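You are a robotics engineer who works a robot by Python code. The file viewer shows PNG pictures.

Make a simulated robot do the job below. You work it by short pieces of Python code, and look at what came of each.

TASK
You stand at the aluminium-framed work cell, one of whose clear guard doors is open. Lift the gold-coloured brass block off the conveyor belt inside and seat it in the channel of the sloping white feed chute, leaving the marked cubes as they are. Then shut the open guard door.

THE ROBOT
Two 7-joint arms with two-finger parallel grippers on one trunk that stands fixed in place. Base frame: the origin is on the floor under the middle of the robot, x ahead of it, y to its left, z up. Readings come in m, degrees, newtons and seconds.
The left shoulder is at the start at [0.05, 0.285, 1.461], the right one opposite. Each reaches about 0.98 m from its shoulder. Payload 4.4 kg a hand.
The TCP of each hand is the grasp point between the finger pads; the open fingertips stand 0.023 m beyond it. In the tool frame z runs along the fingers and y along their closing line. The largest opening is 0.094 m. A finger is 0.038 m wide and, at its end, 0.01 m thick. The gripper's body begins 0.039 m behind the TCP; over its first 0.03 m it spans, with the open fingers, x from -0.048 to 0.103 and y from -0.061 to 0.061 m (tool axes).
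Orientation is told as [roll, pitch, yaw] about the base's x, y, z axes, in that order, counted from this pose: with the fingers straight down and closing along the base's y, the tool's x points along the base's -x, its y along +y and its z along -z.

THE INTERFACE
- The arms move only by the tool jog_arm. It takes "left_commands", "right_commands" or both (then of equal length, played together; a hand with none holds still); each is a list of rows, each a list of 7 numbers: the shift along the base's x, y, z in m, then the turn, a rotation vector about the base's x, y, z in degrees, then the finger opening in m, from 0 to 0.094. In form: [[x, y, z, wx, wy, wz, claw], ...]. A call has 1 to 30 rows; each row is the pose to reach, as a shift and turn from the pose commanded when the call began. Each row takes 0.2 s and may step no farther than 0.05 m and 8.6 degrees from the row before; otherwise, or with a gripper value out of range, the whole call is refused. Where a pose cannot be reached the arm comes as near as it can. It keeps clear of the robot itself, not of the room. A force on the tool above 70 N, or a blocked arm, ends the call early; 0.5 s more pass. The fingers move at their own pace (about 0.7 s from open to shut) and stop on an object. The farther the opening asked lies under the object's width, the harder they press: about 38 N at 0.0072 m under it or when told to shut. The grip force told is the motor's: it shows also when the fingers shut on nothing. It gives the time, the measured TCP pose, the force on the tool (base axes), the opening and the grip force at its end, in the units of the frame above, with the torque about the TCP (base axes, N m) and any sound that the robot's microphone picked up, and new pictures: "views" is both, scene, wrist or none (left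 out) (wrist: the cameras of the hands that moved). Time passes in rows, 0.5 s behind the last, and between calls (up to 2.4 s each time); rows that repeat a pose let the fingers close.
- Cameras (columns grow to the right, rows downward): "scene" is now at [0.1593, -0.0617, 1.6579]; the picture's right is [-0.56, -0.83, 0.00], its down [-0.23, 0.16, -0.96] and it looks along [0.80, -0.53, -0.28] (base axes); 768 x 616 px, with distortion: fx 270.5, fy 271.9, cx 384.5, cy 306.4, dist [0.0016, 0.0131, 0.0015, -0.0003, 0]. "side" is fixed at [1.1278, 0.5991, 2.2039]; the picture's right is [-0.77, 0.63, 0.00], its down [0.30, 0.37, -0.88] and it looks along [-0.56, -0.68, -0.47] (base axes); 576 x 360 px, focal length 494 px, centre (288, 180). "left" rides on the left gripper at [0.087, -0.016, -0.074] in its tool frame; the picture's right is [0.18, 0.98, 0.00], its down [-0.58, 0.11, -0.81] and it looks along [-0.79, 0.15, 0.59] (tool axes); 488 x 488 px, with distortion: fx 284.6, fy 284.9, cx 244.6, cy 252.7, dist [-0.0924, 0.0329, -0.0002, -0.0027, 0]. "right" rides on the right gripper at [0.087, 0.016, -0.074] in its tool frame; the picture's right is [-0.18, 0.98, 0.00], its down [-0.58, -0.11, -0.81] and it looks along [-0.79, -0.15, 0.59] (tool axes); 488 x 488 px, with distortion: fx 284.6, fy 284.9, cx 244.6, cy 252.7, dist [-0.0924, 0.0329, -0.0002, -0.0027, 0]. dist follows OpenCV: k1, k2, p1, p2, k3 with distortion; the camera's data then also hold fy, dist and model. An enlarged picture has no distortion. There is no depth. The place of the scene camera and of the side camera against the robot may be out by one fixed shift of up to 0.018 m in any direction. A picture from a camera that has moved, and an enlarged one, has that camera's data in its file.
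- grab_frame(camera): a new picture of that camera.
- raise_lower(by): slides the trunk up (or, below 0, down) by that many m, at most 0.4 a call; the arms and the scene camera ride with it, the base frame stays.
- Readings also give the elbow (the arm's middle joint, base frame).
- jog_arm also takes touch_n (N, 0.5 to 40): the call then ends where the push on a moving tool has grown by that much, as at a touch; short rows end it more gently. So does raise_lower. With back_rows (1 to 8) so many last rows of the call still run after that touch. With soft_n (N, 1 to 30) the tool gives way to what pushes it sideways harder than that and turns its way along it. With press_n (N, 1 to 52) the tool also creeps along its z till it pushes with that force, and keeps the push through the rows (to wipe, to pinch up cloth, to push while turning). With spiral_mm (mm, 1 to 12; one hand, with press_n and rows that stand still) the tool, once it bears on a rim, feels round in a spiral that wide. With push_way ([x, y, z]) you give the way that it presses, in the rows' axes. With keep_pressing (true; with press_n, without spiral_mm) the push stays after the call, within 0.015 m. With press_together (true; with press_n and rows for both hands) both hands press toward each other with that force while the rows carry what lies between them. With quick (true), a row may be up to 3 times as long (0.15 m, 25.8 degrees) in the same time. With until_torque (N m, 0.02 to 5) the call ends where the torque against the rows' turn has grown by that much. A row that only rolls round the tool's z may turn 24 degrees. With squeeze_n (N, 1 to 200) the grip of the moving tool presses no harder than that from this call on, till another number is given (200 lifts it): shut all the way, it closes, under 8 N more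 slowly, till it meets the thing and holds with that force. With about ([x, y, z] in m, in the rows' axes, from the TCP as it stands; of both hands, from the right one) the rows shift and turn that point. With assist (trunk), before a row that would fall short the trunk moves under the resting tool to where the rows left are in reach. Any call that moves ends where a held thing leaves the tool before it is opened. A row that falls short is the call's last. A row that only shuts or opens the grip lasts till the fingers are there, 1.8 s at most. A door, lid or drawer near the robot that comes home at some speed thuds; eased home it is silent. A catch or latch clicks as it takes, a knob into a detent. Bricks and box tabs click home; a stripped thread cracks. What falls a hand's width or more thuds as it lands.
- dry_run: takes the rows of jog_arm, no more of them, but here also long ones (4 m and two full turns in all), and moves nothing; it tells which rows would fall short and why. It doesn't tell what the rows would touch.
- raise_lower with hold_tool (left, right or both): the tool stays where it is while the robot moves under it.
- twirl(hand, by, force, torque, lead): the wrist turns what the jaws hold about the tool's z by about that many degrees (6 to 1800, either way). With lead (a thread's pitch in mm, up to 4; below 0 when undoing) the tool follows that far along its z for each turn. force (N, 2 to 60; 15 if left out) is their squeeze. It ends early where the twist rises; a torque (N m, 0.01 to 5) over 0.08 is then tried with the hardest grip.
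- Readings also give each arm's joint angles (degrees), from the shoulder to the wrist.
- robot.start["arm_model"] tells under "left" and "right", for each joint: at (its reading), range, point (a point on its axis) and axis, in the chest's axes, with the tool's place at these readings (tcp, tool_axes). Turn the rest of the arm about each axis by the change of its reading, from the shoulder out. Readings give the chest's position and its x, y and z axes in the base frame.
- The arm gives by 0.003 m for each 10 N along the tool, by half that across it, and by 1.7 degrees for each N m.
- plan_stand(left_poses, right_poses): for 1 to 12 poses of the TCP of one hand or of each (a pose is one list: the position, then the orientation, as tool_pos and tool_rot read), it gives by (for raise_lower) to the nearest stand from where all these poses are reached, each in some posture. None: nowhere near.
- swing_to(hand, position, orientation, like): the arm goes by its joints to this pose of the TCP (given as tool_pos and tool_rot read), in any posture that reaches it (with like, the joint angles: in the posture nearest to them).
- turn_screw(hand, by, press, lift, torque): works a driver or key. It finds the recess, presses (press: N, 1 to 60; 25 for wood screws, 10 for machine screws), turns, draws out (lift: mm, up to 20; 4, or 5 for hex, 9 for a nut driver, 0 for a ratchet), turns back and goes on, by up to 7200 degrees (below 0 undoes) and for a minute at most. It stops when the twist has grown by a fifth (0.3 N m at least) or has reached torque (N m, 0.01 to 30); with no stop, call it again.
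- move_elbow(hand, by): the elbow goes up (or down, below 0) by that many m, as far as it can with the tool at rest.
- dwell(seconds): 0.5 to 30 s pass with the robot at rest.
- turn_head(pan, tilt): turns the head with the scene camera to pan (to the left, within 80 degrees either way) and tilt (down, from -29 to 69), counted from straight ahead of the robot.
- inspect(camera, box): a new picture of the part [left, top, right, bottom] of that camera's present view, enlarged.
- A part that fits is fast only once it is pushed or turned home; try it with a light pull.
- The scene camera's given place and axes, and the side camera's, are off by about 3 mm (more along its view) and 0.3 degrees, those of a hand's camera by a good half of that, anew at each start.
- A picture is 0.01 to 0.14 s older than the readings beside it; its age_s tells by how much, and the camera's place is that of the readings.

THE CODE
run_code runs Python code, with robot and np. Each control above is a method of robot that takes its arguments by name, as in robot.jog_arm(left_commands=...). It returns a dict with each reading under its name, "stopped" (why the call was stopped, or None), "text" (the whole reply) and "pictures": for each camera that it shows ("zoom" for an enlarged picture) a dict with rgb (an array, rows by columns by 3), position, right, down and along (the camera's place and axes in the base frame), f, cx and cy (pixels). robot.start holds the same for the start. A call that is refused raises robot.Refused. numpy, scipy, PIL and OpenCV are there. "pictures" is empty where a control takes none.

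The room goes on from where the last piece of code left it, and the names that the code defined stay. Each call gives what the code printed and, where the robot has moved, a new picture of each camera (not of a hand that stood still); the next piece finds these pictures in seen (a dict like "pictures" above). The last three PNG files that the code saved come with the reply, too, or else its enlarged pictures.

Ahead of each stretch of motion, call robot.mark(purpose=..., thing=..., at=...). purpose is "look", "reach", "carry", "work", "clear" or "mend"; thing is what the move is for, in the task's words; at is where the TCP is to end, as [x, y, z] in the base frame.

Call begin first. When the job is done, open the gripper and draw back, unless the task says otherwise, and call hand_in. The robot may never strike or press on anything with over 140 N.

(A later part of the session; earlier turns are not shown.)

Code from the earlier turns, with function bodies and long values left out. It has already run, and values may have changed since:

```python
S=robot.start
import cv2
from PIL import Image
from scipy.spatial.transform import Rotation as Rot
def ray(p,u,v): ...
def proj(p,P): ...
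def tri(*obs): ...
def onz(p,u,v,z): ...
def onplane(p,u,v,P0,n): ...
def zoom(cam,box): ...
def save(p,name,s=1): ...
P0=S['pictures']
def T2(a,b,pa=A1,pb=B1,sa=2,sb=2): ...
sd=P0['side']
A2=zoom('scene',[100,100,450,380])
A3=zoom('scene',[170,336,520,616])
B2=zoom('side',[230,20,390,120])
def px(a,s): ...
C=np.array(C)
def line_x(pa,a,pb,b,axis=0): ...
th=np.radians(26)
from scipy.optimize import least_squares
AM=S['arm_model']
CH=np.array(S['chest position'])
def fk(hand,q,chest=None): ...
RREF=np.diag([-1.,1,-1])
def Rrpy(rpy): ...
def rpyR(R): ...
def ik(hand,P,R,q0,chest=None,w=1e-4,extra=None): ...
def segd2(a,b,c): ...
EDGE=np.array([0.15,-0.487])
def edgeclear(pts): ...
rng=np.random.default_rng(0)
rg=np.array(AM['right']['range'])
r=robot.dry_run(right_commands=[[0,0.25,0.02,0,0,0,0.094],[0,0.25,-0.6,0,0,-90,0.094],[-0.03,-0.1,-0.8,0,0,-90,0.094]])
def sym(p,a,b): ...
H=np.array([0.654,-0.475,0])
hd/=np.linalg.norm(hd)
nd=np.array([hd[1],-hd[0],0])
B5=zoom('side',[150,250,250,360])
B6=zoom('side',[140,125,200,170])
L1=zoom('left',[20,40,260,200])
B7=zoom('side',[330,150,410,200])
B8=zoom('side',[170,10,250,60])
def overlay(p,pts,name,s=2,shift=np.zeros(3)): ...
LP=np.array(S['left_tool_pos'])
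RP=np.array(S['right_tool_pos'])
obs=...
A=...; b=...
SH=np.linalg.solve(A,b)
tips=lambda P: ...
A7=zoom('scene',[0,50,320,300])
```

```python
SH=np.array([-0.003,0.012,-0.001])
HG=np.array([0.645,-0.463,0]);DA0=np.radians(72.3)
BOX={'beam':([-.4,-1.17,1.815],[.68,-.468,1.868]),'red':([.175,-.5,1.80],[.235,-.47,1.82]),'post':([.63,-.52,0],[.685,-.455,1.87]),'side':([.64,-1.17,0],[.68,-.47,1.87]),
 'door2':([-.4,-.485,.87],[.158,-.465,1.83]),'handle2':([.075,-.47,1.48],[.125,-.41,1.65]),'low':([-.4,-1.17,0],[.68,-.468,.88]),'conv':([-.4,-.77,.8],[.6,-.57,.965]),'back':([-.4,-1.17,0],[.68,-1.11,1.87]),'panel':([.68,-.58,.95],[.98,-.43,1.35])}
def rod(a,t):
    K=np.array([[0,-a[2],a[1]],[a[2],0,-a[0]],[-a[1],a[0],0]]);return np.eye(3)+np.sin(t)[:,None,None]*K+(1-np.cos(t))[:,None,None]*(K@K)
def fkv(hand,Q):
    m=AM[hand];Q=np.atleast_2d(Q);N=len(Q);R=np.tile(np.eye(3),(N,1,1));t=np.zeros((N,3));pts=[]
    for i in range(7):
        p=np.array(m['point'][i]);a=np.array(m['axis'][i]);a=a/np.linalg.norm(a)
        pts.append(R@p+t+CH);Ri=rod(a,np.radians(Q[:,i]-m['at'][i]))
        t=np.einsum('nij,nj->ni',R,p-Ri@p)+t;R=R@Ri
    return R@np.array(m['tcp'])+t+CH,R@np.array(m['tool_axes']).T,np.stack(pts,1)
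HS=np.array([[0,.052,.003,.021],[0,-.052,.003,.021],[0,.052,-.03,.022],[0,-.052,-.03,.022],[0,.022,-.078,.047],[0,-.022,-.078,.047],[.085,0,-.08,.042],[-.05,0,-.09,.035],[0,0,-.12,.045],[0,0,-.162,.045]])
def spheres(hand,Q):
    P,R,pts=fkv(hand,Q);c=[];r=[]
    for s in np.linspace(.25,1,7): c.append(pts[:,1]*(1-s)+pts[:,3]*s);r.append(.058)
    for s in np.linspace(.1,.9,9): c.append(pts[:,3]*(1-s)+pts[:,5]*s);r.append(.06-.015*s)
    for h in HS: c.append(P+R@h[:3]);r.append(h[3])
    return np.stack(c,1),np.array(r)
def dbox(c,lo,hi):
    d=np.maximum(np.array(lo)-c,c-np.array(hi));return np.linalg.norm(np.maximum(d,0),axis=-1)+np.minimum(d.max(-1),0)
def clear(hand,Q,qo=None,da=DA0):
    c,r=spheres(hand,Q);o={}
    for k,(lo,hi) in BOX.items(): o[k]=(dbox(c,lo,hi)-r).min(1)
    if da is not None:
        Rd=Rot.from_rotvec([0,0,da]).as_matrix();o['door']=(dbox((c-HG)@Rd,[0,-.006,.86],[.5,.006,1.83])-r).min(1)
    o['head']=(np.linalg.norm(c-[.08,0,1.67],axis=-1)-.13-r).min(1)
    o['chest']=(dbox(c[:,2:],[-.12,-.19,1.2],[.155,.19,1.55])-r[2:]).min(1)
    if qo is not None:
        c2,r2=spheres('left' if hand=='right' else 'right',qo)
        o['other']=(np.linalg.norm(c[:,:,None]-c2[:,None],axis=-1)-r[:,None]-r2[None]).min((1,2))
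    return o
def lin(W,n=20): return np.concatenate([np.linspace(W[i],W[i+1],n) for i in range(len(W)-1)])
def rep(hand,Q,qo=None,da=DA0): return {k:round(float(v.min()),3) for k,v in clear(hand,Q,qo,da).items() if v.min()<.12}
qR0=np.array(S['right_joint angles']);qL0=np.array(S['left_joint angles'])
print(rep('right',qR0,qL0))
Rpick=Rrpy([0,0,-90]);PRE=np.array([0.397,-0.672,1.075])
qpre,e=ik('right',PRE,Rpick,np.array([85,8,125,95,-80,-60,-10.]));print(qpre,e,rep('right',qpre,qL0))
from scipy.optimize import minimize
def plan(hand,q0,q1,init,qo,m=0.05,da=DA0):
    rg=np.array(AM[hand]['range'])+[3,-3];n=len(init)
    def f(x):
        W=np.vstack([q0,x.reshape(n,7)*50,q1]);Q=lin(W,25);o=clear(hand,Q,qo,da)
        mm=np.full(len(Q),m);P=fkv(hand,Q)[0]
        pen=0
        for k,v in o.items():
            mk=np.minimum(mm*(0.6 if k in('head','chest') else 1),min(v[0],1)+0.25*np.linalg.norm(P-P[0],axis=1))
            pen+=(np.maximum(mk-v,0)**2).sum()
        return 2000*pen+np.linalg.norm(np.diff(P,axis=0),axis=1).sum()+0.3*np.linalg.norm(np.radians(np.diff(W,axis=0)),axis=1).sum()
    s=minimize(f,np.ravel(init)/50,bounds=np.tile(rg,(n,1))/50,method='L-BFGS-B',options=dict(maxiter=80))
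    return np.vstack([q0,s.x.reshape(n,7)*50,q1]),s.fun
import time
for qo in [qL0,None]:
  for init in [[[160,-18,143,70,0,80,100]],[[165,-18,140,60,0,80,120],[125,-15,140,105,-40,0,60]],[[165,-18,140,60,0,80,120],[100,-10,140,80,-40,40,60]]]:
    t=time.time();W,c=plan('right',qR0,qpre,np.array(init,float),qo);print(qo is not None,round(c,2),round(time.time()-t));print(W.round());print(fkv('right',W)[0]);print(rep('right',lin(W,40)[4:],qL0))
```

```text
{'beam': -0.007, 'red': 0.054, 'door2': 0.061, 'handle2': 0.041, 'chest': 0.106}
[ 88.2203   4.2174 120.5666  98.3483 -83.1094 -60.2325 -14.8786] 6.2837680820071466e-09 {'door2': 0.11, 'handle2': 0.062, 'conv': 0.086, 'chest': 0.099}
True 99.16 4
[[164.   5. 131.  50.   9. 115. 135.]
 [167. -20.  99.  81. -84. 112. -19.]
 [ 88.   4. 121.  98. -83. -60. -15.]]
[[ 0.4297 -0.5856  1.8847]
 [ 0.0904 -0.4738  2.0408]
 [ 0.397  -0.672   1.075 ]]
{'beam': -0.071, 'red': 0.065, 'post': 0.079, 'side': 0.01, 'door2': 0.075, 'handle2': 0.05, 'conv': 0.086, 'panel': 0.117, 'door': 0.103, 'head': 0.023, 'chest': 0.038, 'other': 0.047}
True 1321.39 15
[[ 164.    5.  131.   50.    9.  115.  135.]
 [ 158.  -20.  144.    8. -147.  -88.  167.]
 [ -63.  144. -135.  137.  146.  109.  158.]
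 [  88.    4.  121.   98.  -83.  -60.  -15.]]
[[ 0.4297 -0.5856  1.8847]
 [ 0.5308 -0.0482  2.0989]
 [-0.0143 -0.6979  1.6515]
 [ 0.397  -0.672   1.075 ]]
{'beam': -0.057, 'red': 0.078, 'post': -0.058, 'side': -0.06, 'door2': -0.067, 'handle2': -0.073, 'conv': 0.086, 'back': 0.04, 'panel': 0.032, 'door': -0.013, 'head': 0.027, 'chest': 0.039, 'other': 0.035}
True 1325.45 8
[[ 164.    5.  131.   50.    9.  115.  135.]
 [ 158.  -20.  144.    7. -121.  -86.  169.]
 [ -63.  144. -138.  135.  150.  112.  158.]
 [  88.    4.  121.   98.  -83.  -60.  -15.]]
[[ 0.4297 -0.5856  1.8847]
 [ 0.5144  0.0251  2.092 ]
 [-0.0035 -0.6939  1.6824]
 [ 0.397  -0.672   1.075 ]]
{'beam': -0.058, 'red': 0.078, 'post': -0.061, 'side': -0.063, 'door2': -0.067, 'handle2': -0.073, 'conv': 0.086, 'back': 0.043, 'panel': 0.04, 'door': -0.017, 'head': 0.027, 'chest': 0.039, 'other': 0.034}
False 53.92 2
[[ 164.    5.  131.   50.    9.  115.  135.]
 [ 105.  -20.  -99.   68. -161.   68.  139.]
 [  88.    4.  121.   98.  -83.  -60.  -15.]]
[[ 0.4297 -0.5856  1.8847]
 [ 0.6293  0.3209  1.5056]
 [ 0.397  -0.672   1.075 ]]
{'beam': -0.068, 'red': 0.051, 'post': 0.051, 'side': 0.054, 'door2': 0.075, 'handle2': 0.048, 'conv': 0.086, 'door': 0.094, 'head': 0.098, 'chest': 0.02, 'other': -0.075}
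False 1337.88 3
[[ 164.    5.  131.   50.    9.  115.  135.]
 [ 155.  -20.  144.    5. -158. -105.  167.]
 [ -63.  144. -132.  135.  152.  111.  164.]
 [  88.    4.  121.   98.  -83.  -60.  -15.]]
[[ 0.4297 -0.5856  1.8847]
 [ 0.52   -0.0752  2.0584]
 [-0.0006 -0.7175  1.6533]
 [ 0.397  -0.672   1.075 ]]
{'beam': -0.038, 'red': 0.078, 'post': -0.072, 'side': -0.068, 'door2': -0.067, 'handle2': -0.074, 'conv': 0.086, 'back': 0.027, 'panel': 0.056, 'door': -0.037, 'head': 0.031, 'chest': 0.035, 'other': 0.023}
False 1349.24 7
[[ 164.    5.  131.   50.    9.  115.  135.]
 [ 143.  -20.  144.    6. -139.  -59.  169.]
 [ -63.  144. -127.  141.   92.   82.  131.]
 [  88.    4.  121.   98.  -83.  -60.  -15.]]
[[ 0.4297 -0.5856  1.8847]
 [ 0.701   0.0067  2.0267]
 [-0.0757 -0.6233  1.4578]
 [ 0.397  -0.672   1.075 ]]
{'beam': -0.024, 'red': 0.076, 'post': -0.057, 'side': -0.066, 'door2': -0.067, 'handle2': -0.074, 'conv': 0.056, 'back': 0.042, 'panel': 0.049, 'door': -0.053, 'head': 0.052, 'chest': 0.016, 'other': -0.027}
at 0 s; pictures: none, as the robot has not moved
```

```python
def cost(hand,W,qo,m,da,n=16):
    Q=lin(W,n);o=clear(hand,Q,qo,da);P=fkv(hand,Q)[0];pen=0
    d0=np.linalg.norm(P-P[0],axis=1);d1=np.linalg.norm(P-P[-1],axis=1)
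    for k,v in o.items():
        mk=np.minimum(m*(0.7 if k in('head','chest','handle2') else 1),np.minimum(v[0]+0.3*d0,v[-1]+0.3*d1))
        pen+=(np.maximum(mk-v,0)**2).sum()
    for i in range(len(W)-1):
        p=P[i*n:(i+1)*n];a=p[0];b=p[-1];t=np.clip((p-a)@(b-a)/((b-a)@(b-a)+1e-9),0,1)
        pen+=(np.maximum(np.linalg.norm(p-a-t[:,None]*(b-a),axis=1)-.16,0)**2).sum()+(np.maximum(min(a[2],b[2])-.025-p[:,2],0)**2).sum()
    return 1000*pen+np.linalg.norm(np.diff(P,axis=0),axis=1).sum()+0.3*np.linalg.norm(np.radians(np.diff(W,axis=0)),axis=1).sum()
def plan(hand,q0,q1,init,qo,m=0.05,da=DA0,T=8):
    rg=np.array(AM[hand]['range'])+[4,-4];W=np.vstack([q0,init,q1]).astype(float);c=cost(hand,W,qo,m,da);t=time.time()
    while time.time()-t<T:
        V=W.copy();d=rng.normal(size=V[1:-1].shape)*rng.choice([1,3,10])*(rng.random(V[1:-1].shape)<.3)*[1,.5,1,1,2,2,2]
        V[1:-1]=np.clip(V[1:-1]+d,rg[:,0],rg[:,1]);cv=cost(hand,V,qo,m,da)
        if cv<c: W,c=V,cv
    return W,c
res=[]
for qo in [qL0,None]:
  for init in [[[160,-18,143,70,60,100,100]],[[160,-18,143,60,20,110,120],[100,-15,140,85,20,80,60]],[[160,-18,143,60,20,110,120],[120,-15,143,100,-20,40,60]]]:
    W,c=plan('right',qR0,qpre,np.array(init,float),qo);res.append(W);print(qo is not None,round(c,2));print(W.round());print(fkv('right',W)[0]);print(rep('right',lin(W,40)[4:],qL0))
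```

```text
True 47.84
[[164.   5. 131.  50.   9. 115. 135.]
 [134. -12. 143. 137.  23.  38. -44.]
 [ 88.   4. 121.  98. -83. -60. -15.]]
[[ 0.4297 -0.5856  1.8847]
 [ 0.2609 -0.4503  1.2691]
 [ 0.397  -0.672   1.075 ]]
{'beam': -0.074, 'red': 0.051, 'post': 0.045, 'side': 0.047, 'door2': 0.076, 'handle2': 0.047, 'conv': 0.086, 'door': 0.075, 'head': 0.098, 'chest': 0.033, 'other': 0.037}
True 4.35
[[164.   5. 131.  50.   9. 115. 135.]
 [162. -19. 143.  46.  18. 111. 135.]
 [150. -14. 143. 138.  32. 111. 126.]
 [ 88.   4. 121.  98. -83. -60. -15.]]
[[ 0.4297 -0.5856  1.8847]
 [ 0.5304 -0.2641  1.9285]
 [ 0.2544 -0.2969  1.4557]
 [ 0.397  -0.672   1.075 ]]
{'beam': 0.003, 'red': 0.073, 'post': 0.046, 'side': 0.063, 'door2': 0.053, 'handle2': 0.05, 'conv': 0.086, 'door': 0.046, 'head': 0.028, 'chest': 0.037, 'other': 0.042}
True 4.23
[[164.   5. 131.  50.   9. 115. 135.]
 [160. -19. 143.  43.  20. 111. 136.]
 [154. -15. 143. 128.  46. 111. 107.]
 [ 88.   4. 121.  98. -83. -60. -15.]]
[[ 0.4297 -0.5856  1.8847]
 [ 0.5434 -0.2502  1.9282]
 [ 0.3464 -0.3015  1.4844]
 [ 0.397  -0.672   1.075 ]]
{'beam': 0.003, 'red': 0.073, 'post': 0.05, 'side': 0.067, 'door2': 0.081, 'handle2': 0.05, 'conv': 0.086, 'door': 0.047, 'head': 0.029, 'chest': 0.036, 'other': 0.041}
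False 32.9
[[ 164.    5.  131.   50.    9.  115.  135.]
 [ 105.  -17.  121.  140. -108.  111.  -35.]
 [  88.    4.  121.   98.  -83.  -60.  -15.]]
[[ 0.4297 -0.5856  1.8847]
 [ 0.3341 -0.5351  1.508 ]
 [ 0.397  -0.672   1.075 ]]
{'beam': -0.071, 'red': 0.055, 'post': 0.056, 'side': 0.038, 'door2': 0.069, 'handle2': 0.049, 'conv': 0.086, 'door': 0.098, 'head': 0.116, 'chest': 0.041, 'other': 0.054}
False 3.62
[[164.   5. 131.  50.   9. 115. 135.]
 [162. -18. 143.  46.  14. 111. 140.]
 [152. -18. 143. 120.  16. 111. 131.]
 [ 88.   4. 121.  98. -83. -60. -15.]]
[[ 0.4297 -0.5856  1.8847]
 [ 0.5271 -0.2827  1.9317]
 [ 0.3281 -0.353   1.5062]
 [ 0.397  -0.672   1.075 ]]
{'beam': 0.002, 'red': 0.072, 'post': 0.054, 'side': 0.047, 'door2': 0.08, 'handle2': 0.049, 'conv': 0.086, 'panel': 0.102, 'door': 0.048, 'head': 0.032, 'chest': 0.029, 'other': 0.023}
False 13.31
[[ 164.    5.  131.   50.    9.  115.  135.]
 [ 166.  -19.  116.   50.  -56.   76.   77.]
 [ 119.   -7.  142.  140. -101.  111.   26.]
 [  88.    4.  121.   98.  -83.  -60.  -15.]]
[[ 0.4297 -0.5856  1.8847]
 [ 0.287  -0.4692  2.1746]
 [ 0.3068 -0.5453  1.4569]
 [ 0.397  -0.672   1.075 ]]
{'beam': -0.063, 'red': 0.072, 'post': 0.036, 'side': 0.046, 'door2': 0.073, 'handle2': 0.05, 'conv': 0.086, 'door': 0.053, 'head': 0.028, 'chest': 0.034, 'other': 0.037}
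at 0 s; pictures: none, as the robot has not moved
```

```python
BOX['beam']=([-.4,-.515,1.815],[.68,-.468,1.868]);BOX['roof']=([-.4,-1.17,1.83],[.68,-.5,1.855])
W=np.array([qR0,[164,-17,141,40,15,105,132],[153,-16,142,128,35,106,110],qpre])
for i in range(3):
    Q=lin(W[i:i+2],40);print(i,rep('right',Q,qL0));P,R,pts=fkv('right',lin(W[i:i+2],9))
    print(np.hstack([P,R[:,:,2],pts[:,3],pts[:,5]]).round(2))
print(clear('right',lin(W[:2],21))['beam'].round(3))
print(clear('right',lin(W[1:3],21))['beam'].round(3))
```

```text
0 {'beam': 0.0, 'red': 0.054, 'door2': 0.061, 'handle2': 0.041, 'roof': 0.006, 'head': 0.035, 'chest': 0.053, 'other': 0.079}
[[ 0.43 -0.59  1.88  0.   -0.   -1.    0.18 -0.34  1.86  0.43 -0.59  2.05]
 [ 0.44 -0.55  1.9   0.04 -0.06 -1.    0.18 -0.32  1.86  0.44 -0.54  2.07]
 [ 0.46 -0.52  1.92  0.08 -0.12 -0.99  0.18 -0.3   1.86  0.44 -0.5   2.08]
 [ 0.47 -0.49  1.94  0.13 -0.18 -0.98  0.18 -0.28  1.86  0.45 -0.46  2.1 ]
 [ 0.48 -0.45  1.95  0.17 -0.23 -0.96  0.18 -0.26  1.86  0.45 -0.41  2.11]
 [ 0.49 -0.41  1.97  0.22 -0.27 -0.94  0.18 -0.24  1.86  0.45 -0.37  2.12]
 [ 0.5  -0.37  1.98  0.27 -0.31 -0.91  0.18 -0.21  1.86  0.45 -0.32  2.13]
 [ 0.51 -0.33  1.99  0.32 -0.35 -0.88  0.18 -0.19  1.85  0.45 -0.27  2.13]
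 [ 0.51 -0.29  1.99  0.36 -0.38 -0.85  0.18 -0.17  1.85  0.45 -0.23  2.13]]
1 {'beam': 0.014, 'post': 0.054, 'side': 0.07, 'door2': 0.1, 'handle2': 0.093, 'roof': 0.049, 'door': 0.053, 'head': 0.035, 'chest': 0.04, 'other': 0.047}
[[ 0.51 -0.29  1.99  0.36 -0.38 -0.85  0.18 -0.17  1.85  0.45 -0.23  2.13]
 [ 0.53 -0.32  1.92  0.2  -0.27 -0.94  0.19 -0.17  1.84  0.5  -0.28  2.07]
 [ 0.54 -0.34  1.84  0.04 -0.14 -0.99  0.19 -0.18  1.84  0.53 -0.32  2.  ]
 [ 0.53 -0.36  1.76 -0.11  0.01 -0.99  0.2  -0.18  1.84  0.55 -0.36  1.92]
 [ 0.51 -0.37  1.68 -0.25  0.16 -0.96  0.21 -0.18  1.83  0.55 -0.4   1.84]
 [ 0.47 -0.37  1.62 -0.36  0.31 -0.88  0.22 -0.18  1.83  0.53 -0.42  1.76]
 [ 0.43 -0.36  1.56 -0.44  0.45 -0.77  0.23 -0.18  1.83  0.5  -0.44  1.68]
 [ 0.38 -0.35  1.51 -0.49  0.59 -0.64  0.24 -0.18  1.82  0.46 -0.44  1.61]
 [ 0.32 -0.32  1.47 -0.5   0.71 -0.5   0.25 -0.18  1.82  0.4  -0.44  1.55]]
2 {'post': 0.112, 'side': 0.07, 'door2': 0.099, 'handle2': 0.062, 'conv': 0.086, 'head': 0.051, 'chest': 0.035, 'other': 0.037}
[[ 0.32 -0.32  1.47 -0.5   0.71 -0.5   0.25 -0.18  1.82  0.4  -0.44  1.55]
 [ 0.32 -0.41  1.4  -0.63  0.35 -0.69  0.3  -0.2   1.79  0.42 -0.46  1.52]
 [ 0.33 -0.5   1.36 -0.69 -0.07 -0.73  0.34 -0.22  1.75  0.44 -0.49  1.48]
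 [ 0.35 -0.6   1.33 -0.59 -0.45 -0.67  0.38 -0.24  1.71  0.45 -0.52  1.44]
 [ 0.39 -0.67  1.29 -0.36 -0.7  -0.61  0.42 -0.26  1.66  0.45 -0.55  1.39]
 [ 0.43 -0.71  1.25 -0.08 -0.76 -0.64  0.44 -0.28  1.61  0.44 -0.58  1.35]
 [ 0.46 -0.71  1.19  0.13 -0.63 -0.77  0.46 -0.29  1.55  0.43 -0.61  1.31]
 [ 0.44 -0.7   1.12  0.16 -0.35 -0.92  0.47 -0.31  1.5   0.42 -0.64  1.27]
 [ 0.4  -0.67  1.07  0.   -0.   -1.    0.47 -0.33  1.44  0.4  -0.67  1.24]]
[0.002 0.    0.006 0.012 0.018 0.024 0.031 0.04  0.051 0.063 0.076 0.083
 0.089 0.096 0.105 0.116 0.127 0.14  0.153 0.167 0.182]
[0.182 0.148 0.116 0.087 0.067 0.056 0.046 0.032 0.022 0.015 0.021 0.017
 0.02  0.039 0.064 0.086 0.104 0.119 0.132 0.143 0.153]
at 0 s; pictures: none, as the robot has not moved
```

```python
def show(hand,W,qo,da=DA0):
    print(W.round(1))
    for i in range(len(W)-1):
        Q=lin(W[i:i+2],40);print(i,rep(hand,Q,qo,da));P,R,pts=fkv(hand,lin(W[i:i+2],7))
        print(np.hstack([P,R[:,:,2],pts[:,3],pts[:,5]]).round(2))
def plan2(hand,W,qo,m,lo,hi,da=DA0,T=15):
    W=W.astype(float).copy();W[1:-1]=np.clip(W[1:-1],lo,hi);c=cost(hand,W,qo,m,da,30);t=time.time()
    while time.time()-t<T:
        V=W.copy();d=rng.normal(size=V[1:-1].shape)*rng.choice([1,3,10])*(rng.random(V[1:-1].shape)<.3)*[1,.5,1,1,2,2,2]
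        V[1:-1]=np.clip(V[1:-1]+d,lo,hi);cv=cost(hand,V,qo,m,da,30)
        if cv<c: W,c=V,cv
    return W,c
lo=np.array([-60,-18,-142,8,-155,-108,-165]);hi=np.array([164,140,142,135,155,108,165])
for init in ([[162,-18,142,35,15,100,132],[150,-16,142,128,35,106,110]],[[160,-18,142,30,15,108,132],[140,-18,142,110,35,106,110]]):
    W,c=plan2('right',np.vstack([qR0,init,qpre]),qL0,0.05,lo,hi);print(c);show('right',W,qL0);res.append(W)
    print(clear('right',lin(W[:2],21))['beam'].round(3))
```

```text
5.916774036697896
[[164.1   5.4 130.9  49.9   9.4 115.2 135.2]
 [158.1 -18.  142.   25.5  22.7 108.  127.8]
 [157.  -17.1 142.  135.   64.9 108.  104.3]
 [ 88.2   4.2 120.6  98.3 -83.1 -60.2 -14.9]]
0 {'beam': 0.0, 'red': 0.054, 'door2': 0.061, 'handle2': 0.041, 'roof': 0.006, 'head': 0.036, 'chest': 0.043, 'other': 0.048}
[[ 0.43 -0.59  1.88  0.   -0.   -1.    0.18 -0.34  1.86  0.43 -0.59  2.05]
 [ 0.46 -0.53  1.92  0.07 -0.09 -0.99  0.18 -0.31  1.86  0.45 -0.52  2.08]
 [ 0.48 -0.48  1.95  0.15 -0.17 -0.97  0.19 -0.28  1.86  0.46 -0.45  2.11]
 [ 0.5  -0.41  1.97  0.23 -0.24 -0.94  0.2  -0.25  1.85  0.47 -0.37  2.12]
 [ 0.52 -0.34  1.99  0.31 -0.28 -0.91  0.2  -0.22  1.85  0.47 -0.3   2.14]
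 [ 0.54 -0.27  2.    0.4  -0.31 -0.87  0.21 -0.19  1.84  0.47 -0.22  2.14]
 [ 0.55 -0.19  2.    0.47 -0.31 -0.82  0.21 -0.17  1.83  0.47 -0.14  2.14]]
1 {'beam': 0.027, 'post': 0.055, 'side': 0.073, 'door2': 0.117, 'handle2': 0.095, 'roof': 0.062, 'door': 0.047, 'head': 0.036, 'chest': 0.043, 'other': 0.048}
[[ 0.55 -0.19  2.    0.47 -0.31 -0.82  0.21 -0.17  1.83  0.47 -0.14  2.14]
 [ 0.57 -0.25  1.91  0.25 -0.11 -0.96  0.22 -0.17  1.83  0.53 -0.23  2.06]
 [ 0.57 -0.29  1.81  0.05  0.13 -0.99  0.22 -0.17  1.83  0.57 -0.31  1.97]
 [ 0.55 -0.31  1.71 -0.1   0.38 -0.92  0.22 -0.17  1.83  0.56 -0.37  1.85]
 [ 0.5  -0.32  1.62 -0.16  0.62 -0.77  0.22 -0.17  1.83  0.52 -0.42  1.74]
 [ 0.43 -0.3   1.54 -0.13  0.81 -0.57  0.22 -0.17  1.83  0.45 -0.44  1.63]
 [ 0.36 -0.28  1.49 -0.02  0.93 -0.38  0.22 -0.17  1.83  0.36 -0.43  1.55]]
2 {'post': 0.117, 'side': 0.079, 'door2': 0.09, 'handle2': 0.062, 'conv': 0.086, 'head': 0.041, 'chest': 0.035, 'other': 0.038}
[[ 0.36 -0.28  1.49 -0.02  0.93 -0.38  0.22 -0.17  1.83  0.36 -0.43  1.55]
 [ 0.34 -0.38  1.38 -0.34  0.52 -0.79  0.29 -0.2   1.79  0.39 -0.46  1.51]
 [ 0.33 -0.52  1.32 -0.54 -0.1  -0.84  0.36 -0.23  1.74  0.42 -0.5   1.46]
 [ 0.37 -0.64  1.29 -0.39 -0.6  -0.69  0.41 -0.25  1.68  0.43 -0.54  1.4 ]
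 [ 0.43 -0.71  1.24 -0.02 -0.74 -0.67  0.45 -0.28  1.6   0.43 -0.59  1.34]
 [ 0.45 -0.71  1.15  0.2  -0.48 -0.85  0.47 -0.31  1.52  0.42 -0.63  1.29]
 [ 0.4  -0.67  1.07  0.   -0.   -1.    0.47 -0.33  1.44  0.4  -0.67  1.24]]
[0.002 0.002 0.011 0.019 0.027 0.036 0.048 0.063 0.079 0.087 0.096 0.106
 0.119 0.135 0.151 0.169 0.187 0.205 0.211 0.218 0.225]
5.95195868972695
[[164.1   5.4 130.9  49.9   9.4 115.2 135.2]
 [158.6 -18.  142.   27.5  28.  108.  133.1]
 [155.8 -16.6 142.  135.   61.5 108.   92.9]
 [ 88.2   4.2 120.6  98.3 -83.1 -60.2 -14.9]]
0 {'beam': 0.0, 'red': 0.054, 'door2': 0.061, 'handle2': 0.041, 'roof': 0.006, 'head': 0.035, 'chest': 0.044, 'other': 0.05}
[[ 0.43 -0.59  1.88  0.   -0.   -1.    0.18 -0.34  1.86  0.43 -0.59  2.05]
 [ 0.46 -0.53  1.92  0.08 -0.08 -0.99  0.18 -0.31  1.86  0.44 -0.52  2.08]
 [ 0.48 -0.47  1.95  0.16 -0.14 -0.98  0.19 -0.28  1.86  0.46 -0.45  2.1 ]
 [ 0.51 -0.41  1.97  0.25 -0.19 -0.95  0.2  -0.25  1.85  0.47 -0.38  2.12]
 [ 0.53 -0.34  1.98  0.33 -0.22 -0.92  0.2  -0.22  1.85  0.47 -0.3   2.13]
 [ 0.54 -0.26  1.99  0.4  -0.23 -0.89  0.21 -0.19  1.84  0.47 -0.23  2.14]
 [ 0.55 -0.19  2.    0.47 -0.22 -0.85  0.21 -0.17  1.83  0.47 -0.15  2.13]]
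1 {'beam': 0.027, 'post': 0.052, 'side': 0.069, 'door2': 0.108, 'handle2': 0.095, 'roof': 0.062, 'door': 0.046, 'head': 0.035, 'chest': 0.043, 'other': 0.05}
[[ 0.55 -0.19  2.    0.47 -0.22 -0.85  0.21 -0.17  1.83  0.47 -0.15  2.13]
 [ 0.58 -0.24  1.9   0.25 -0.04 -0.97  0.21 -0.17  1.83  0.54 -0.24  2.06]
 [ 0.57 -0.29  1.8   0.04  0.18 -0.98  0.22 -0.17  1.83  0.57 -0.31  1.96]
 [ 0.55 -0.31  1.7  -0.11  0.41 -0.91  0.22 -0.17  1.83  0.56 -0.38  1.85]
 [ 0.49 -0.32  1.61 -0.18  0.63 -0.76  0.22 -0.17  1.83  0.52 -0.42  1.73]
 [ 0.43 -0.31  1.53 -0.17  0.8  -0.57  0.23 -0.17  1.83  0.45 -0.44  1.63]
 [ 0.35 -0.28  1.48 -0.07  0.92 -0.38  0.23 -0.18  1.82  0.36 -0.43  1.54]]
2 {'post': 0.118, 'side': 0.082, 'door2': 0.088, 'handle2': 0.062, 'conv': 0.086, 'head': 0.045, 'chest': 0.035, 'other': 0.039}
[[ 0.35 -0.28  1.48 -0.07  0.92 -0.38  0.23 -0.18  1.82  0.36 -0.43  1.54]
 [ 0.33 -0.38  1.37 -0.39  0.5  -0.77  0.3  -0.2   1.79  0.39 -0.46  1.5 ]
 [ 0.32 -0.52  1.32 -0.57 -0.11 -0.81  0.36 -0.23  1.74  0.42 -0.5   1.45]
 [ 0.36 -0.64  1.29 -0.4  -0.61 -0.68  0.41 -0.25  1.67  0.43 -0.55  1.4 ]
 [ 0.43 -0.71  1.23 -0.02 -0.74 -0.67  0.45 -0.28  1.6   0.43 -0.59  1.34]
 [ 0.45 -0.71  1.15  0.19 -0.48 -0.86  0.47 -0.31  1.52  0.42 -0.63  1.29]
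 [ 0.4  -0.67  1.07  0.   -0.   -1.    0.47 -0.33  1.44  0.4  -0.67  1.24]]
[0.002 0.002 0.01  0.018 0.026 0.035 0.048 0.064 0.074 0.082 0.09  0.1
 0.114 0.129 0.145 0.163 0.182 0.202 0.211 0.218 0.225]
at 0 s; pictures: none, as the robot has not moved
```

```python
CH0=np.array(S['chest position'])
Rplace=Rot.from_rotvec([-th,0,0]).as_matrix()@Rpick;PLC=np.array([0.424,-0.888,1.066])
out={}
for drop in (0.15,0.25,0.35):
    CH=CH0-[0,0,drop]
    cand=[]
    for q3 in (95,110,125):
        qp,e=ik('right',PRE,Rpick,np.array([85,4,q3,105,-80,-70,-10.]),extra=lambda q,p:1e-3*(q[2]-q3));
        qq,e2=ik('right',PLC,Rplace,qp)
        print(drop,qp.round(),round(e,4),rep('right',qp,qL0),qq.round(),rep('right',qq,qL0));cand.append(qp)
    def cst(qa,qp):
        global CH
        CH=CH0;c=cost('right',np.array([qR0,qa]),qL0,.05,DA0,25);CH=CH0-[0,0,drop]
        return c+cost('right',np.array([qa,qp]),qL0,.06,DA0,30)
    for qp in cand[1:]:
        qa=np.array([162,-16,125,45,0,100,100.]);c=cst(qa,qp);t=time.time()
        while time.time()-t<5:
            v=np.clip(qa+rng.normal(size=7)*rng.choice([1,3,10])*(rng.random(7)<.4)*[1,.5,1,1,2,2,2],lo,hi);cv=cst(v,qp)
            if cv<c: qa,c=v,cv
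        print('   ',round(c,2),qa.round(),rep('right',lin([qa,qp],50),qL0));out[(drop,round(qp[2]))]=(qa,qp)
CH=CH0
```

```text
0.15 [ 84.  -4.  95. 106. -83. -87. -13.] 0.0 {'conv': 0.086, 'chest': 0.08} [ 74.  16.  89.  79. -72. -66.  -5.] {'door2': 0.078, 'conv': 0.094}
0.15 [101.   0. 110. 106. -96. -68. -13.] 0.0 {'door2': 0.117, 'conv': 0.086, 'chest': 0.088} [ 88.  17. 102.  79. -87. -52.  -7.] {'door2': 0.076, 'conv': 0.094}
0.15 [ 119.   10.  125.  106. -115.  -47.   -7.] 0.0 {'door2': 0.092, 'handle2': 0.089, 'conv': 0.086, 'chest': 0.1} [ 104.   22.  117.   79. -110.  -36.   -4.] {'door2': 0.06, 'handle2': 0.105, 'conv': 0.094}
    3.57 [160.   4. 107.  86.  82.  82.  70.] {'beam': 0.065, 'red': 0.051, 'side': 0.057, 'door2': 0.023, 'handle2': 0.039, 'conv': 0.086, 'roof': 0.083, 'chest': 0.058}
    2.91 [161.  -4. 103.  83.  48.  71.  88.] {'beam': 0.02, 'red': 0.012, 'side': 0.058, 'door2': 0.037, 'handle2': 0.064, 'conv': 0.086, 'roof': 0.017, 'head': 0.103, 'chest': 0.03}
0.25 [100.  -3.  95. 107. -99. -83. -13.] 0.0 {'conv': 0.086, 'chest': 0.079} [ 91.  16.  91.  81. -88. -63.  -7.] {'door2': 0.079, 'conv': 0.094}
0.25 [ 118.    1.  110.  107. -113.  -65.   -7.] 0.0 {'door2': 0.117, 'conv': 0.086, 'chest': 0.076} [ 104.   17.  103.   81. -104.  -50.   -5.] {'door2': 0.074, 'conv': 0.094}
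0.25 [ 137.   10.  125.  107. -138.  -47.    8.] 0.0 {'door2': 0.081, 'handle2': 0.095, 'conv': 0.086, 'chest': 0.088} [ 120.   23.  117.   81. -133.  -35.    7.] {'door2': 0.05, 'conv': 0.094}
    2.51 [164.  -2. 110.  80.  45.  73.  92.] {'beam': 0.118, 'red': 0.107, 'side': 0.058, 'door2': 0.03, 'handle2': 0.036, 'conv': 0.086, 'roof': 0.117, 'chest': 0.04}
    2.78 [142.  -7. 100.  74. -25.  65. 124.] {'side': 0.054, 'door2': 0.081, 'handle2': 0.095, 'conv': 0.086, 'chest': 0.025, 'other': 0.088}
0.35 [ 116.   -4.   95.  104. -114.  -81.   -7.] 0.0 {'conv': 0.086, 'chest': 0.066, 'other': 0.109} [ 105.   16.   90.   79. -103.  -63.   -5.] {'door2': 0.078, 'conv': 0.094}
0.35 [ 132.   -0.  110.  104. -130.  -66.    3.] 0.0 {'door2': 0.116, 'conv': 0.086, 'chest': 0.058} [ 115.   16.   99.   79. -116.  -54.   -1.] {'door2': 0.074, 'conv': 0.094}
0.35 [ 150.    9.  125.  104. -155.  -53.   22.] 0.0 {'door2': 0.073, 'handle2': 0.083, 'conv': 0.086, 'chest': 0.078} [ 135.   23.  119.   79. -157.  -39.   21.] {'door2': 0.034, 'conv': 0.094}
    2.28 [164.  -1. 118.  76.  16.  78. 115.] {'side': 0.058, 'door2': 0.051, 'handle2': 0.047, 'conv': 0.086, 'chest': 0.041}
    2.85 [158.   8. 120.  62.  12.  93. 125.] {'side': 0.055, 'door2': 0.05, 'handle2': 0.042, 'conv': 0.086, 'chest': 0.073}
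at 0 s; pictures: none, as the robot has not moved
```

```python
from scipy.interpolate import PchipInterpolator, CubicSpline
st={'r':S}
def pose(hand,r=None):
    r=r or st['r'];return np.array(r[hand+'_tool_pos']),Rrpy(r[hand+'_tool_rot'])
def path(P0_,R0_,g0,way,step=0.04,ang=7,ease=True):
    # way: list of (P,R,gap); a smooth curve through them as jog rows
    X=[np.r_[0,0,0,0,0,0,g0]]+[np.r_[np.array(P)-P0_,np.degrees(Rot.from_matrix(R@R0_.T).as_rotvec()),g] for P,R,g in way];X=np.array(X)
    ln=lambda D:np.maximum(np.linalg.norm(D[:,:3],axis=1)/step,np.linalg.norm(D[:,3:6],axis=1)/ang)
    s=np.r_[0,np.cumsum(ln(np.diff(X,axis=0))+1e-6)];f=PchipInterpolator(s,X);u=np.linspace(0,s[-1],600);L=np.r_[0,np.cumsum(ln(np.diff(f(u),axis=0))+1e-9)]
    n=int(np.ceil(L[-1]+(1.0 if ease else 0)));w=np.ones(n)
    if ease and n>2: w[0]=w[-1]=.5
    rows=f(np.interp(np.cumsum(w)/w.sum()*L[-1],L,u));rows[:,6]=np.clip(rows[:,6],0,.094);return rows
def track(hand,rows,P,R,q):
    Q=[]
    for w in rows:
        q,e=ik(hand,P+w[:3],Rot.from_rotvec(np.radians(w[3:6])).as_matrix()@R,q,w=2e-3);Q.append(np.r_[q,e*1000])
    return np.array(Q)
P,R=pose('right')
way=[([0.46,-0.53,1.925],Rrpy([-5,-6,0]),.094),([0.51,-0.38,1.955],Rrpy([-8,-14,-3]),.094),([0.545,-0.30,1.88],Rrpy([-3,-10,-8]),.094),([0.53,-0.325,1.70],Rrpy([8,0,-15]),.085),([0.48,-0.38,1.52],Rrpy([5,0,-20]),.075),([0.44,-0.47,1.33],Rrpy([-10,0,-25]),.066)]
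rows=path(P,R,.094,way,0.045);print(len(rows))
Q=track('right',rows,P,R,qR0);print(Q.round());print(rep('right',Q[1:,:7],qL0));print(clear('right',Q[:,:7])['beam'].round(3))
print(robot.dry_run(right_commands=rows.tolist())['text'])
```

```text
23
[[164.   5. 133.  48.   9. 115. 138.   0.]
 [164.   3. 134.  45.  11. 114. 141.   0.]
 [164.  -0. 135.  44.  14. 113. 145.   0.]
 [164.  -3. 136.  44.  16. 112. 149.   0.]
 [163.  -6. 137.  44.  19. 111. 153.   0.]
 [162.  -9. 138.  43.  21. 111. 158.   0.]
 [161. -12. 139.  44.  23. 111. 162.   0.]
 [161. -15. 141.  49.  25. 109. 165.   0.]
 [162. -18. 142.  57.  28. 106. 167.   0.]
 [163. -19. 143.  66.  30. 103. 167.   0.]
 [163. -20. 143.  73.  31. 101. 166.   0.]
 [164. -20. 144.  80.  33.  98. 165.   0.]
 [163. -21. 145.  87.  34.  93. 164.   0.]
 [163. -22. 145.  93.  35.  88. 162.   0.]
 [163. -22. 145.  99.  35.  83. 160.   0.]
 [162. -23. 145. 105.  36.  77. 157.   0.]
 [161. -22. 144. 110.  36.  72. 155.   0.]
 [159. -21. 144. 114.  37.  66. 153.   0.]
 [156. -20. 144. 117.  38.  60. 151.   0.]
 [152. -19. 143. 119.  39.  54. 149.   0.]
 [148. -18. 143. 121.  39.  48. 148.   0.]
 [143. -16. 142. 122.  40.  42. 148.   0.]
 [140. -15. 142. 122.  40.  39. 147.   0.]]
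{'beam': 0.025, 'red': 0.08, 'post': 0.077, 'side': 0.095, 'door2': 0.085, 'handle2': 0.05, 'roof': 0.039, 'door': 0.059, 'head': 0.01, 'chest': 0.025, 'other': 0.013}
[0.006 0.025 0.04  0.059 0.067 0.077 0.084 0.092 0.095 0.091 0.084 0.074
 0.071 0.068 0.064 0.073 0.093 0.119 0.14  0.156 0.17  0.182 0.187]
every row is in reach
at 0 s; pictures: scene, side
```

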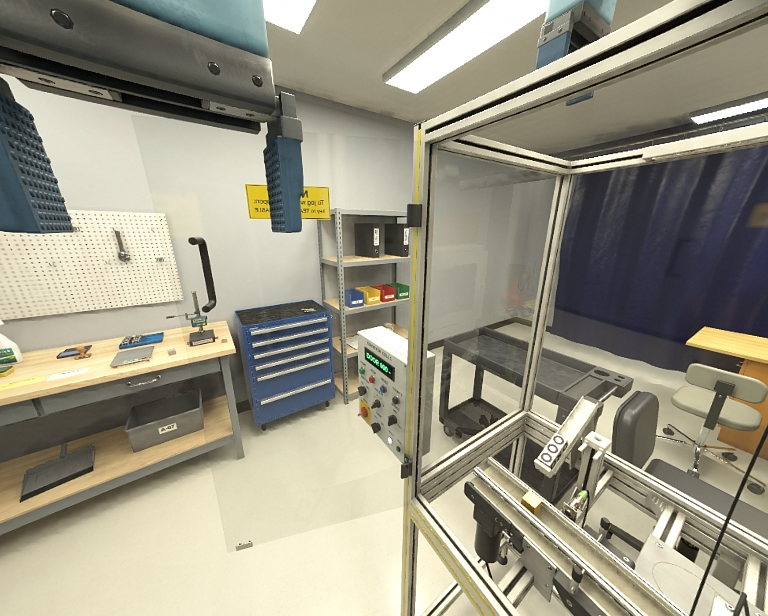

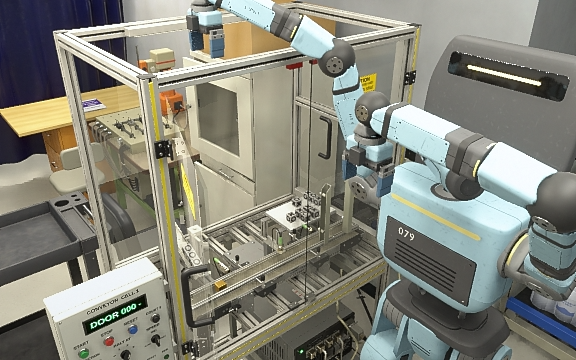

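```python
way=[([0.455,-0.54,1.925],Rrpy([-5,-6,0]),.094),([0.51,-0.39,1.955],Rrpy([-8,-14,0]),.094),([0.545,-0.315,1.88],Rrpy([-3,-10,0]),.09),([0.53,-0.34,1.70],Rrpy([8,0,8]),.08),([0.48,-0.41,1.51],Rrpy([5,0,38]),.07),([0.42,-0.58,1.22],Rrpy([0,0,80]),.062)]
rows=path(P,R,.094,way,0.045);print(len(rows))
Q=track('right',rows,P,R,qR0);print(Q.round());print(rep('right',Q[1:,:7],qL0));print(clear('right',Q[:,:7])['beam'].round(3))
print(robot.dry_run(right_commands=rows.tolist())['text'])
```

```text
26
[[164.   5. 132.  47.  10. 115. 137.   0.]
 [163.   3. 133.  44.  12. 114. 140.   0.]
 [163.  -0. 134.  44.  15. 113. 144.   0.]
 [163.  -3. 135.  44.  17. 111. 148.   0.]
 [163.  -6. 137.  44.  20. 111. 151.   0.]
 [162.  -8. 138.  42.  22. 111. 155.   0.]
 [161. -11. 139.  46.  24. 110. 158.   0.]
 [162. -14. 141.  51.  26. 108. 159.   0.]
 [163. -16. 143.  60.  28. 105. 157.   0.]
 [163. -17. 144.  68.  28. 102. 154.   0.]
 [164. -17. 146.  74.  29. 100. 151.   0.]
 [164. -17. 147.  81.  29.  97. 147.   0.]
 [163. -17. 147.  87.  29.  93. 141.   0.]
 [163. -18. 147.  93.  29.  88. 133.   0.]
 [162. -18. 147.  98.  29.  83. 124.   0.]
 [162. -17. 147. 103.  28.  77. 115.   0.]
 [161. -16. 147. 107.  27.  72. 106.   0.]
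 [159. -14. 147. 111.  27.  65.  98.   0.]
 [157. -11. 147. 114.  26.  59.  90.   0.]
 [155.  -7. 147. 116.  26.  52.  83.   0.]
 [152.  -3. 147. 117.  25.  46.  75.   0.]
 [149.   2. 147. 118.  24.  40.  68.   0.]
 [147.   7. 147. 118.  23.  34.  61.   0.]
 [144.  12. 147. 117.  22.  29.  54.   0.]
 [140.  17. 147. 115.  21.  25.  47.   0.]
 [139.  20. 147. 114.  22.  23.  42.   0.]]
{'beam': 0.018, 'red': 0.047, 'post': 0.077, 'side': 0.094, 'door2': 0.046, 'handle2': 0.015, 'roof': 0.042, 'door': 0.055, 'head': 0.032, 'chest': 0.049, 'other': 0.066}
[0.008 0.028 0.042 0.061 0.068 0.075 0.076 0.08  0.079 0.073 0.066 0.056
 0.058 0.048 0.049 0.063 0.085 0.102 0.108 0.107 0.098 0.081 0.058 0.034
 0.018 0.02 ]
every row is in reach
at 0 s; pictures: scene, side
```

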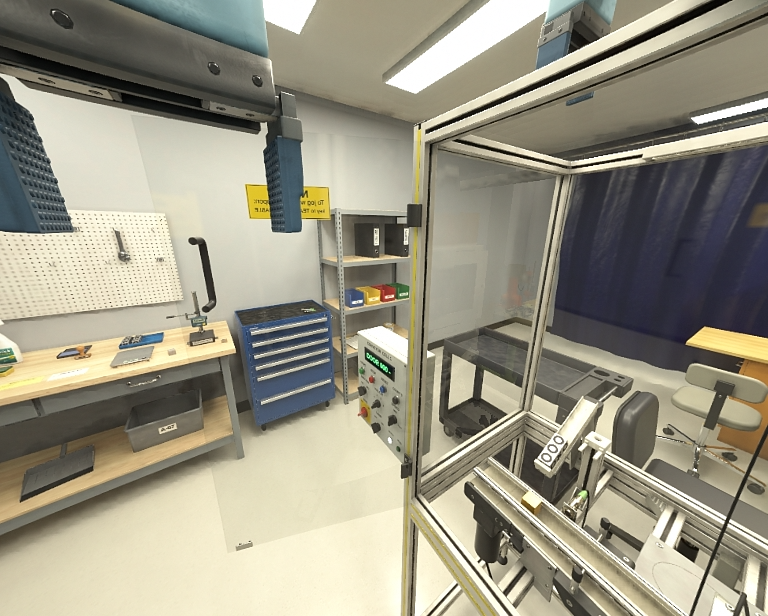

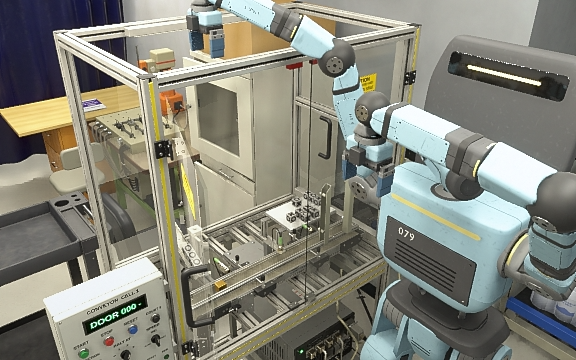

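```python
def info(r,hand):
    st['r']=r
    print('stopped:',r['stopped']);print('\n'.join(l for l in r['text'].split('\n') if not l.startswith('left_' if hand=='right' else 'right_')))
way=[([0.455,-0.54,1.925],Rrpy([-5,-6,0]),.094),([0.51,-0.39,1.955],Rrpy([-8,-14,0]),.094),([0.545,-0.31,1.88],Rrpy([-3,-10,0]),.09),([0.53,-0.335,1.70],Rrpy([8,0,8]),.08),([0.49,-0.39,1.51],Rrpy([5,0,32]),.07),([0.45,-0.47,1.31],Rrpy([0,0,60]),.062)]
rows=path(P,R,.094,way,0.042);print(len(rows))
Q=track('right',rows,P,R,qR0);print(rep('right',Q[1:,:7],qL0))
d=robot.dry_run(right_commands=rows.tolist())['text'];print(d)
if 'every row' in d:
    robot.mark(purpose='reach',thing='brass block',at=[0.397,-0.679,0.977])
    r=robot.jog_arm(right_commands=rows.tolist());info(r,'right')
```

```text
24
{'beam': 0.027, 'red': 0.079, 'post': 0.08, 'side': 0.096, 'door2': 0.084, 'handle2': 0.05, 'roof': 0.041, 'door': 0.056, 'head': 0.028, 'chest': 0.044, 'other': 0.051}
every row is in reach
stopped: None
clock: 5.5
right_tool_pos: [0.451, -0.4698, 1.3091]
right_tool_rot: [-0.3, 0.1, 60.1]
right_contact_force: [-0.3, 0.4, -0.2]
right_wrist_torque: [0.04, 0.02, 0.0]
right_finger_gap: 0.0607
right_grasp_force: 0.1
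right_joint angles: [142.6, -5.0, 146.6, 120.6, 41.7, 36.0, 58.9]
right_elbow: [0.3165, -0.2582, 1.785]
right joints allow a turn about the tool's z of: [60.0, -230.0]
trunk travel left (down, up): [-0.541, 0.023]
chest position: [-0.0008, 0.0009, 1.4609]
chest axes: [[1.0, 0.0, 0.0003], [0.0, 1.0, -0.0005], [-0.0003, 0.0005, 1.0]]
head pan, tilt: [-33.8, 16.3]
at 6 s; pictures: scene, right, side
```

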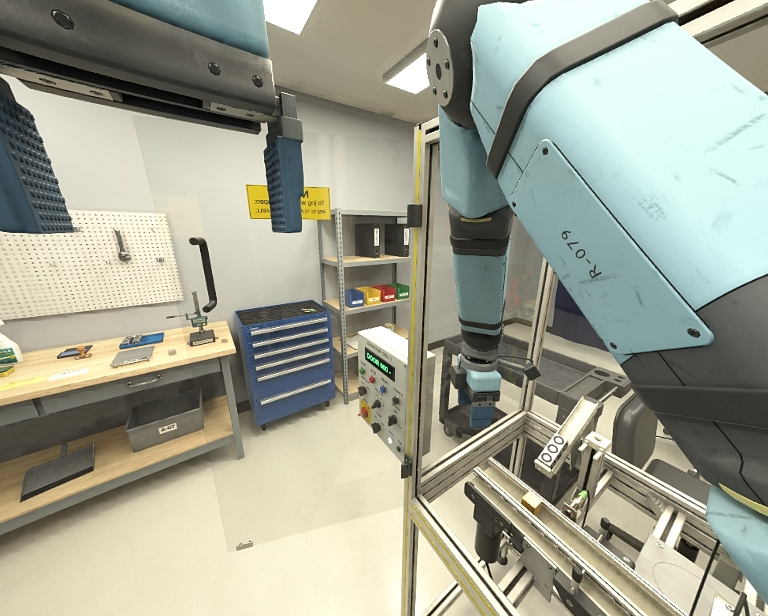

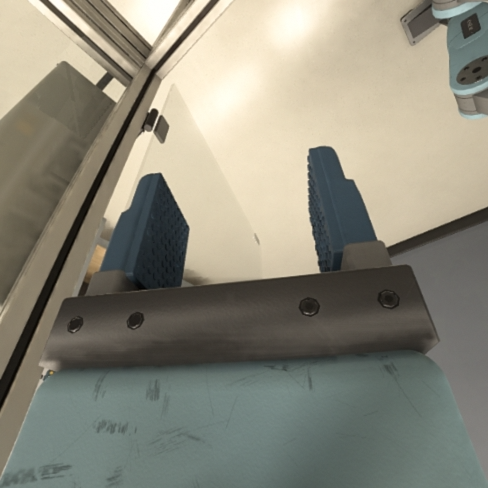

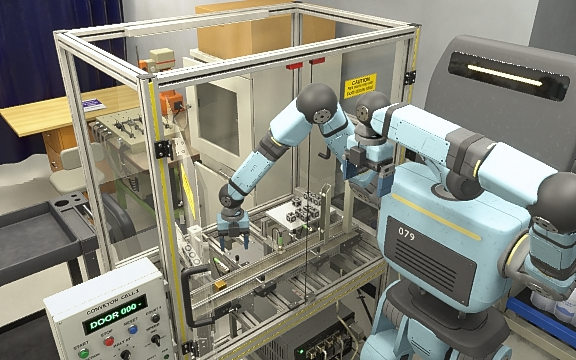

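```python
Rpick=Rrpy([0,0,90]);Rplace=Rot.from_rotvec([-th,0,0]).as_matrix()@Rpick
PRE=np.array([0.397,-0.680,1.055]);qn=np.array(st['r']['right_joint angles'])
for q3 in (95,105,112,120):
    qp,e=ik('right',PRE,Rpick,np.array([80,4,q3,95,100,65,-12.]),extra=lambda q,p:1e-3*(q[2]-q3))
    print(qp.round(),rep('right',lin([qn,qp],40),qL0));
    rows=path(PRE,Rpick,.06,[([.397,-.68,.977],Rpick,.06),([.397,-.68,1.06],Rpick,.06),([.424,-.85,1.13],Rplace,.06),(PLC,Rplace,.06)])
    Q=track('right',rows,PRE,Rpick,qp);print('   ',Q[-1].round(),rep('right',Q[:,:7],qL0))
    if q3==112: qpre=qp;print(fkv('right',lin([qn,qp],8))[0])
```

```text
[ 60.  -3.  95.  96. 121.  87.  -5.] {'post': 0.112, 'handle2': 0.073, 'conv': 0.066, 'head': 0.107, 'chest': 0.052, 'other': 0.086}
    [ 55.  16.  88.  69. 123.  63.   5.   0.] {'door2': 0.067, 'handle2': 0.061, 'low': 0.092, 'conv': 0.007, 'chest': 0.059}
[ 70.  -1. 105.  96. 112.  78.  -9.] {'post': 0.112, 'handle2': 0.072, 'conv': 0.066, 'head': 0.107, 'chest': 0.053, 'other': 0.086}
    [ 62.  16.  97.  69. 115.  56.   1.   0.] {'door2': 0.072, 'handle2': 0.055, 'low': 0.092, 'conv': 0.007, 'chest': 0.075}
[ 77.   1. 112.  96. 106.  70. -12.] {'post': 0.112, 'door2': 0.116, 'handle2': 0.069, 'conv': 0.066, 'head': 0.107, 'chest': 0.053, 'other': 0.087}
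    [ 68.  17. 103.  69. 109.  51.  -2.   0.] {'door2': 0.072, 'handle2': 0.05, 'low': 0.092, 'conv': 0.007, 'chest': 0.087}
[[ 0.4506 -0.4701  1.3081]
 [ 0.4477 -0.4971  1.2654]
 [ 0.4426 -0.5263  1.2243]
 [ 0.4355 -0.5575  1.1854]
 [ 0.4269 -0.59    1.1491]
 [ 0.4173 -0.6224  1.1156]
 [ 0.4072 -0.6531  1.0845]
 [ 0.397  -0.68    1.055 ]]
[ 85.   5. 120.  96.  99.  61. -14.] {'post': 0.109, 'side': 0.119, 'door2': 0.109, 'handle2': 0.062, 'conv': 0.066, 'head': 0.107, 'chest': 0.054, 'other': 0.089}
    [ 74.  19. 111.  69. 101.  45.  -4.   0.] {'door2': 0.068, 'handle2': 0.042, 'low': 0.092, 'conv': 0.007, 'chest': 0.099}
at 6 s; pictures: none, as the robot has not moved
```

```python
qpre,e=ik('right',PRE,Rpick,np.array([73,0,108,96,109,75,-10.]))
r=robot.swing_to(hand='right',position=PRE.tolist(),orientation=[0,0,90],like=qpre.tolist());info(r,'right')
```

```text
stopped: None
clock: 8.9
right_tool_pos: [0.3977, -0.6811, 1.0545]
right_tool_rot: [0.1, -0.2, 89.8]
right_contact_force: [0.2, 0.5, -0.7]
right_wrist_torque: [0.03, 0.0, 0.0]
right_finger_gap: 0.0607
right_grasp_force: 0.2
right_joint angles: [72.8, -0.5, 108.1, 95.6, 109.6, 74.6, -10.4]
right_elbow: [0.4485, -0.2993, 1.3316]
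trunk travel left (down, up): [-0.541, 0.023]
chest position: [-0.0005, 0.0003, 1.4606]
chest axes: [[1.0, 0.0, 0.0], [0.0, 1.0, 0.0001], [0.0, -0.0001, 1.0]]
head pan, tilt: [-33.8, 16.3]
at 9 s; pictures: scene, right, side
```

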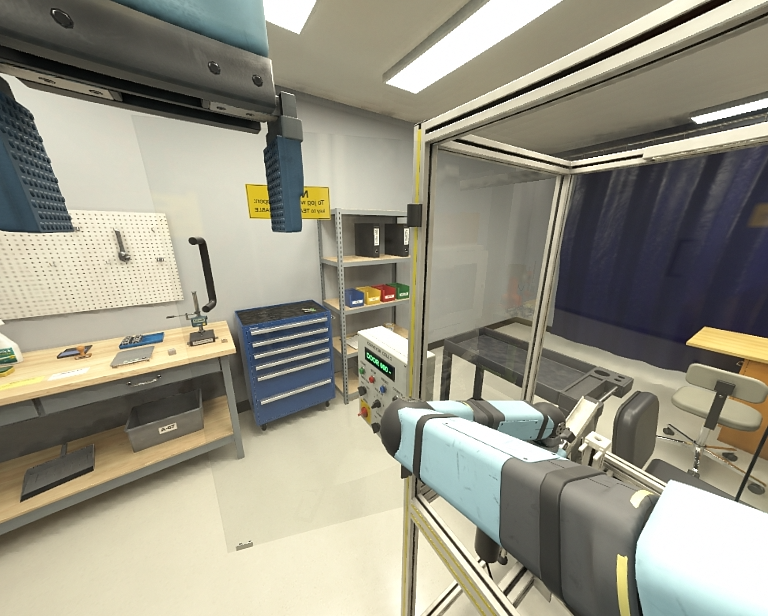

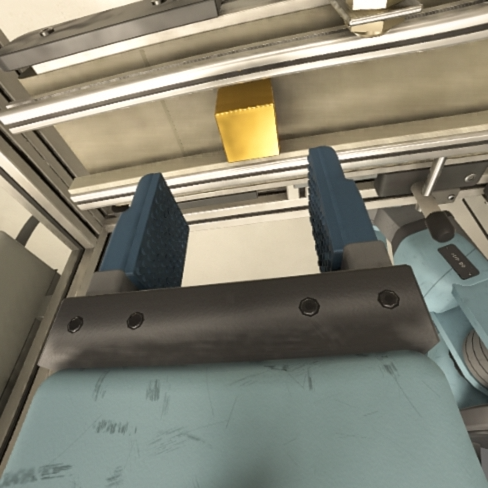

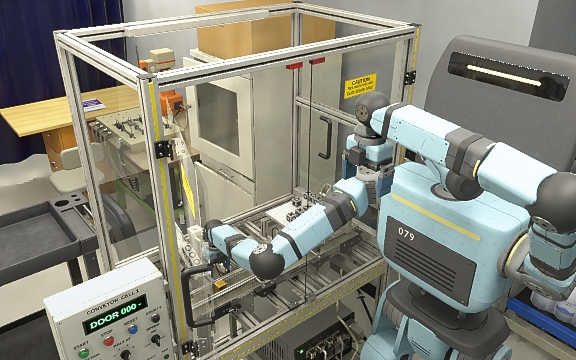

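```python
R1=zoom('right',[130,30,360,260]);save(R1,'a.png',2.5)
B9=zoom('side',[185,245,255,300]);Pn,Rn=pose('right');overlay(B9,[Pn+Rn@[sx*.019,sy*.0303,.023] for sx in(-1,1) for sy in(-1,1)],'b.png',2,SH)
print(proj(R1,C+SH)*2.5);print(proj(R1,[Pn+Rn@[sx*.019,sy*.0303,.023] for sx in(-1,1) for sy in(-1,1)])*2.5)
```

```text
[[428.3941 396.2041]
 [506.8905 674.9086]
 [770.9139 629.38  ]
 [740.3021 327.8415]]
[[ 344.1761 1043.9158]
 [ 944.4695  968.6437]
 [ 192.4358  737.8919]
 [ 948.1806  615.766 ]]
at 9 s; pictures: a.png, b.png
```

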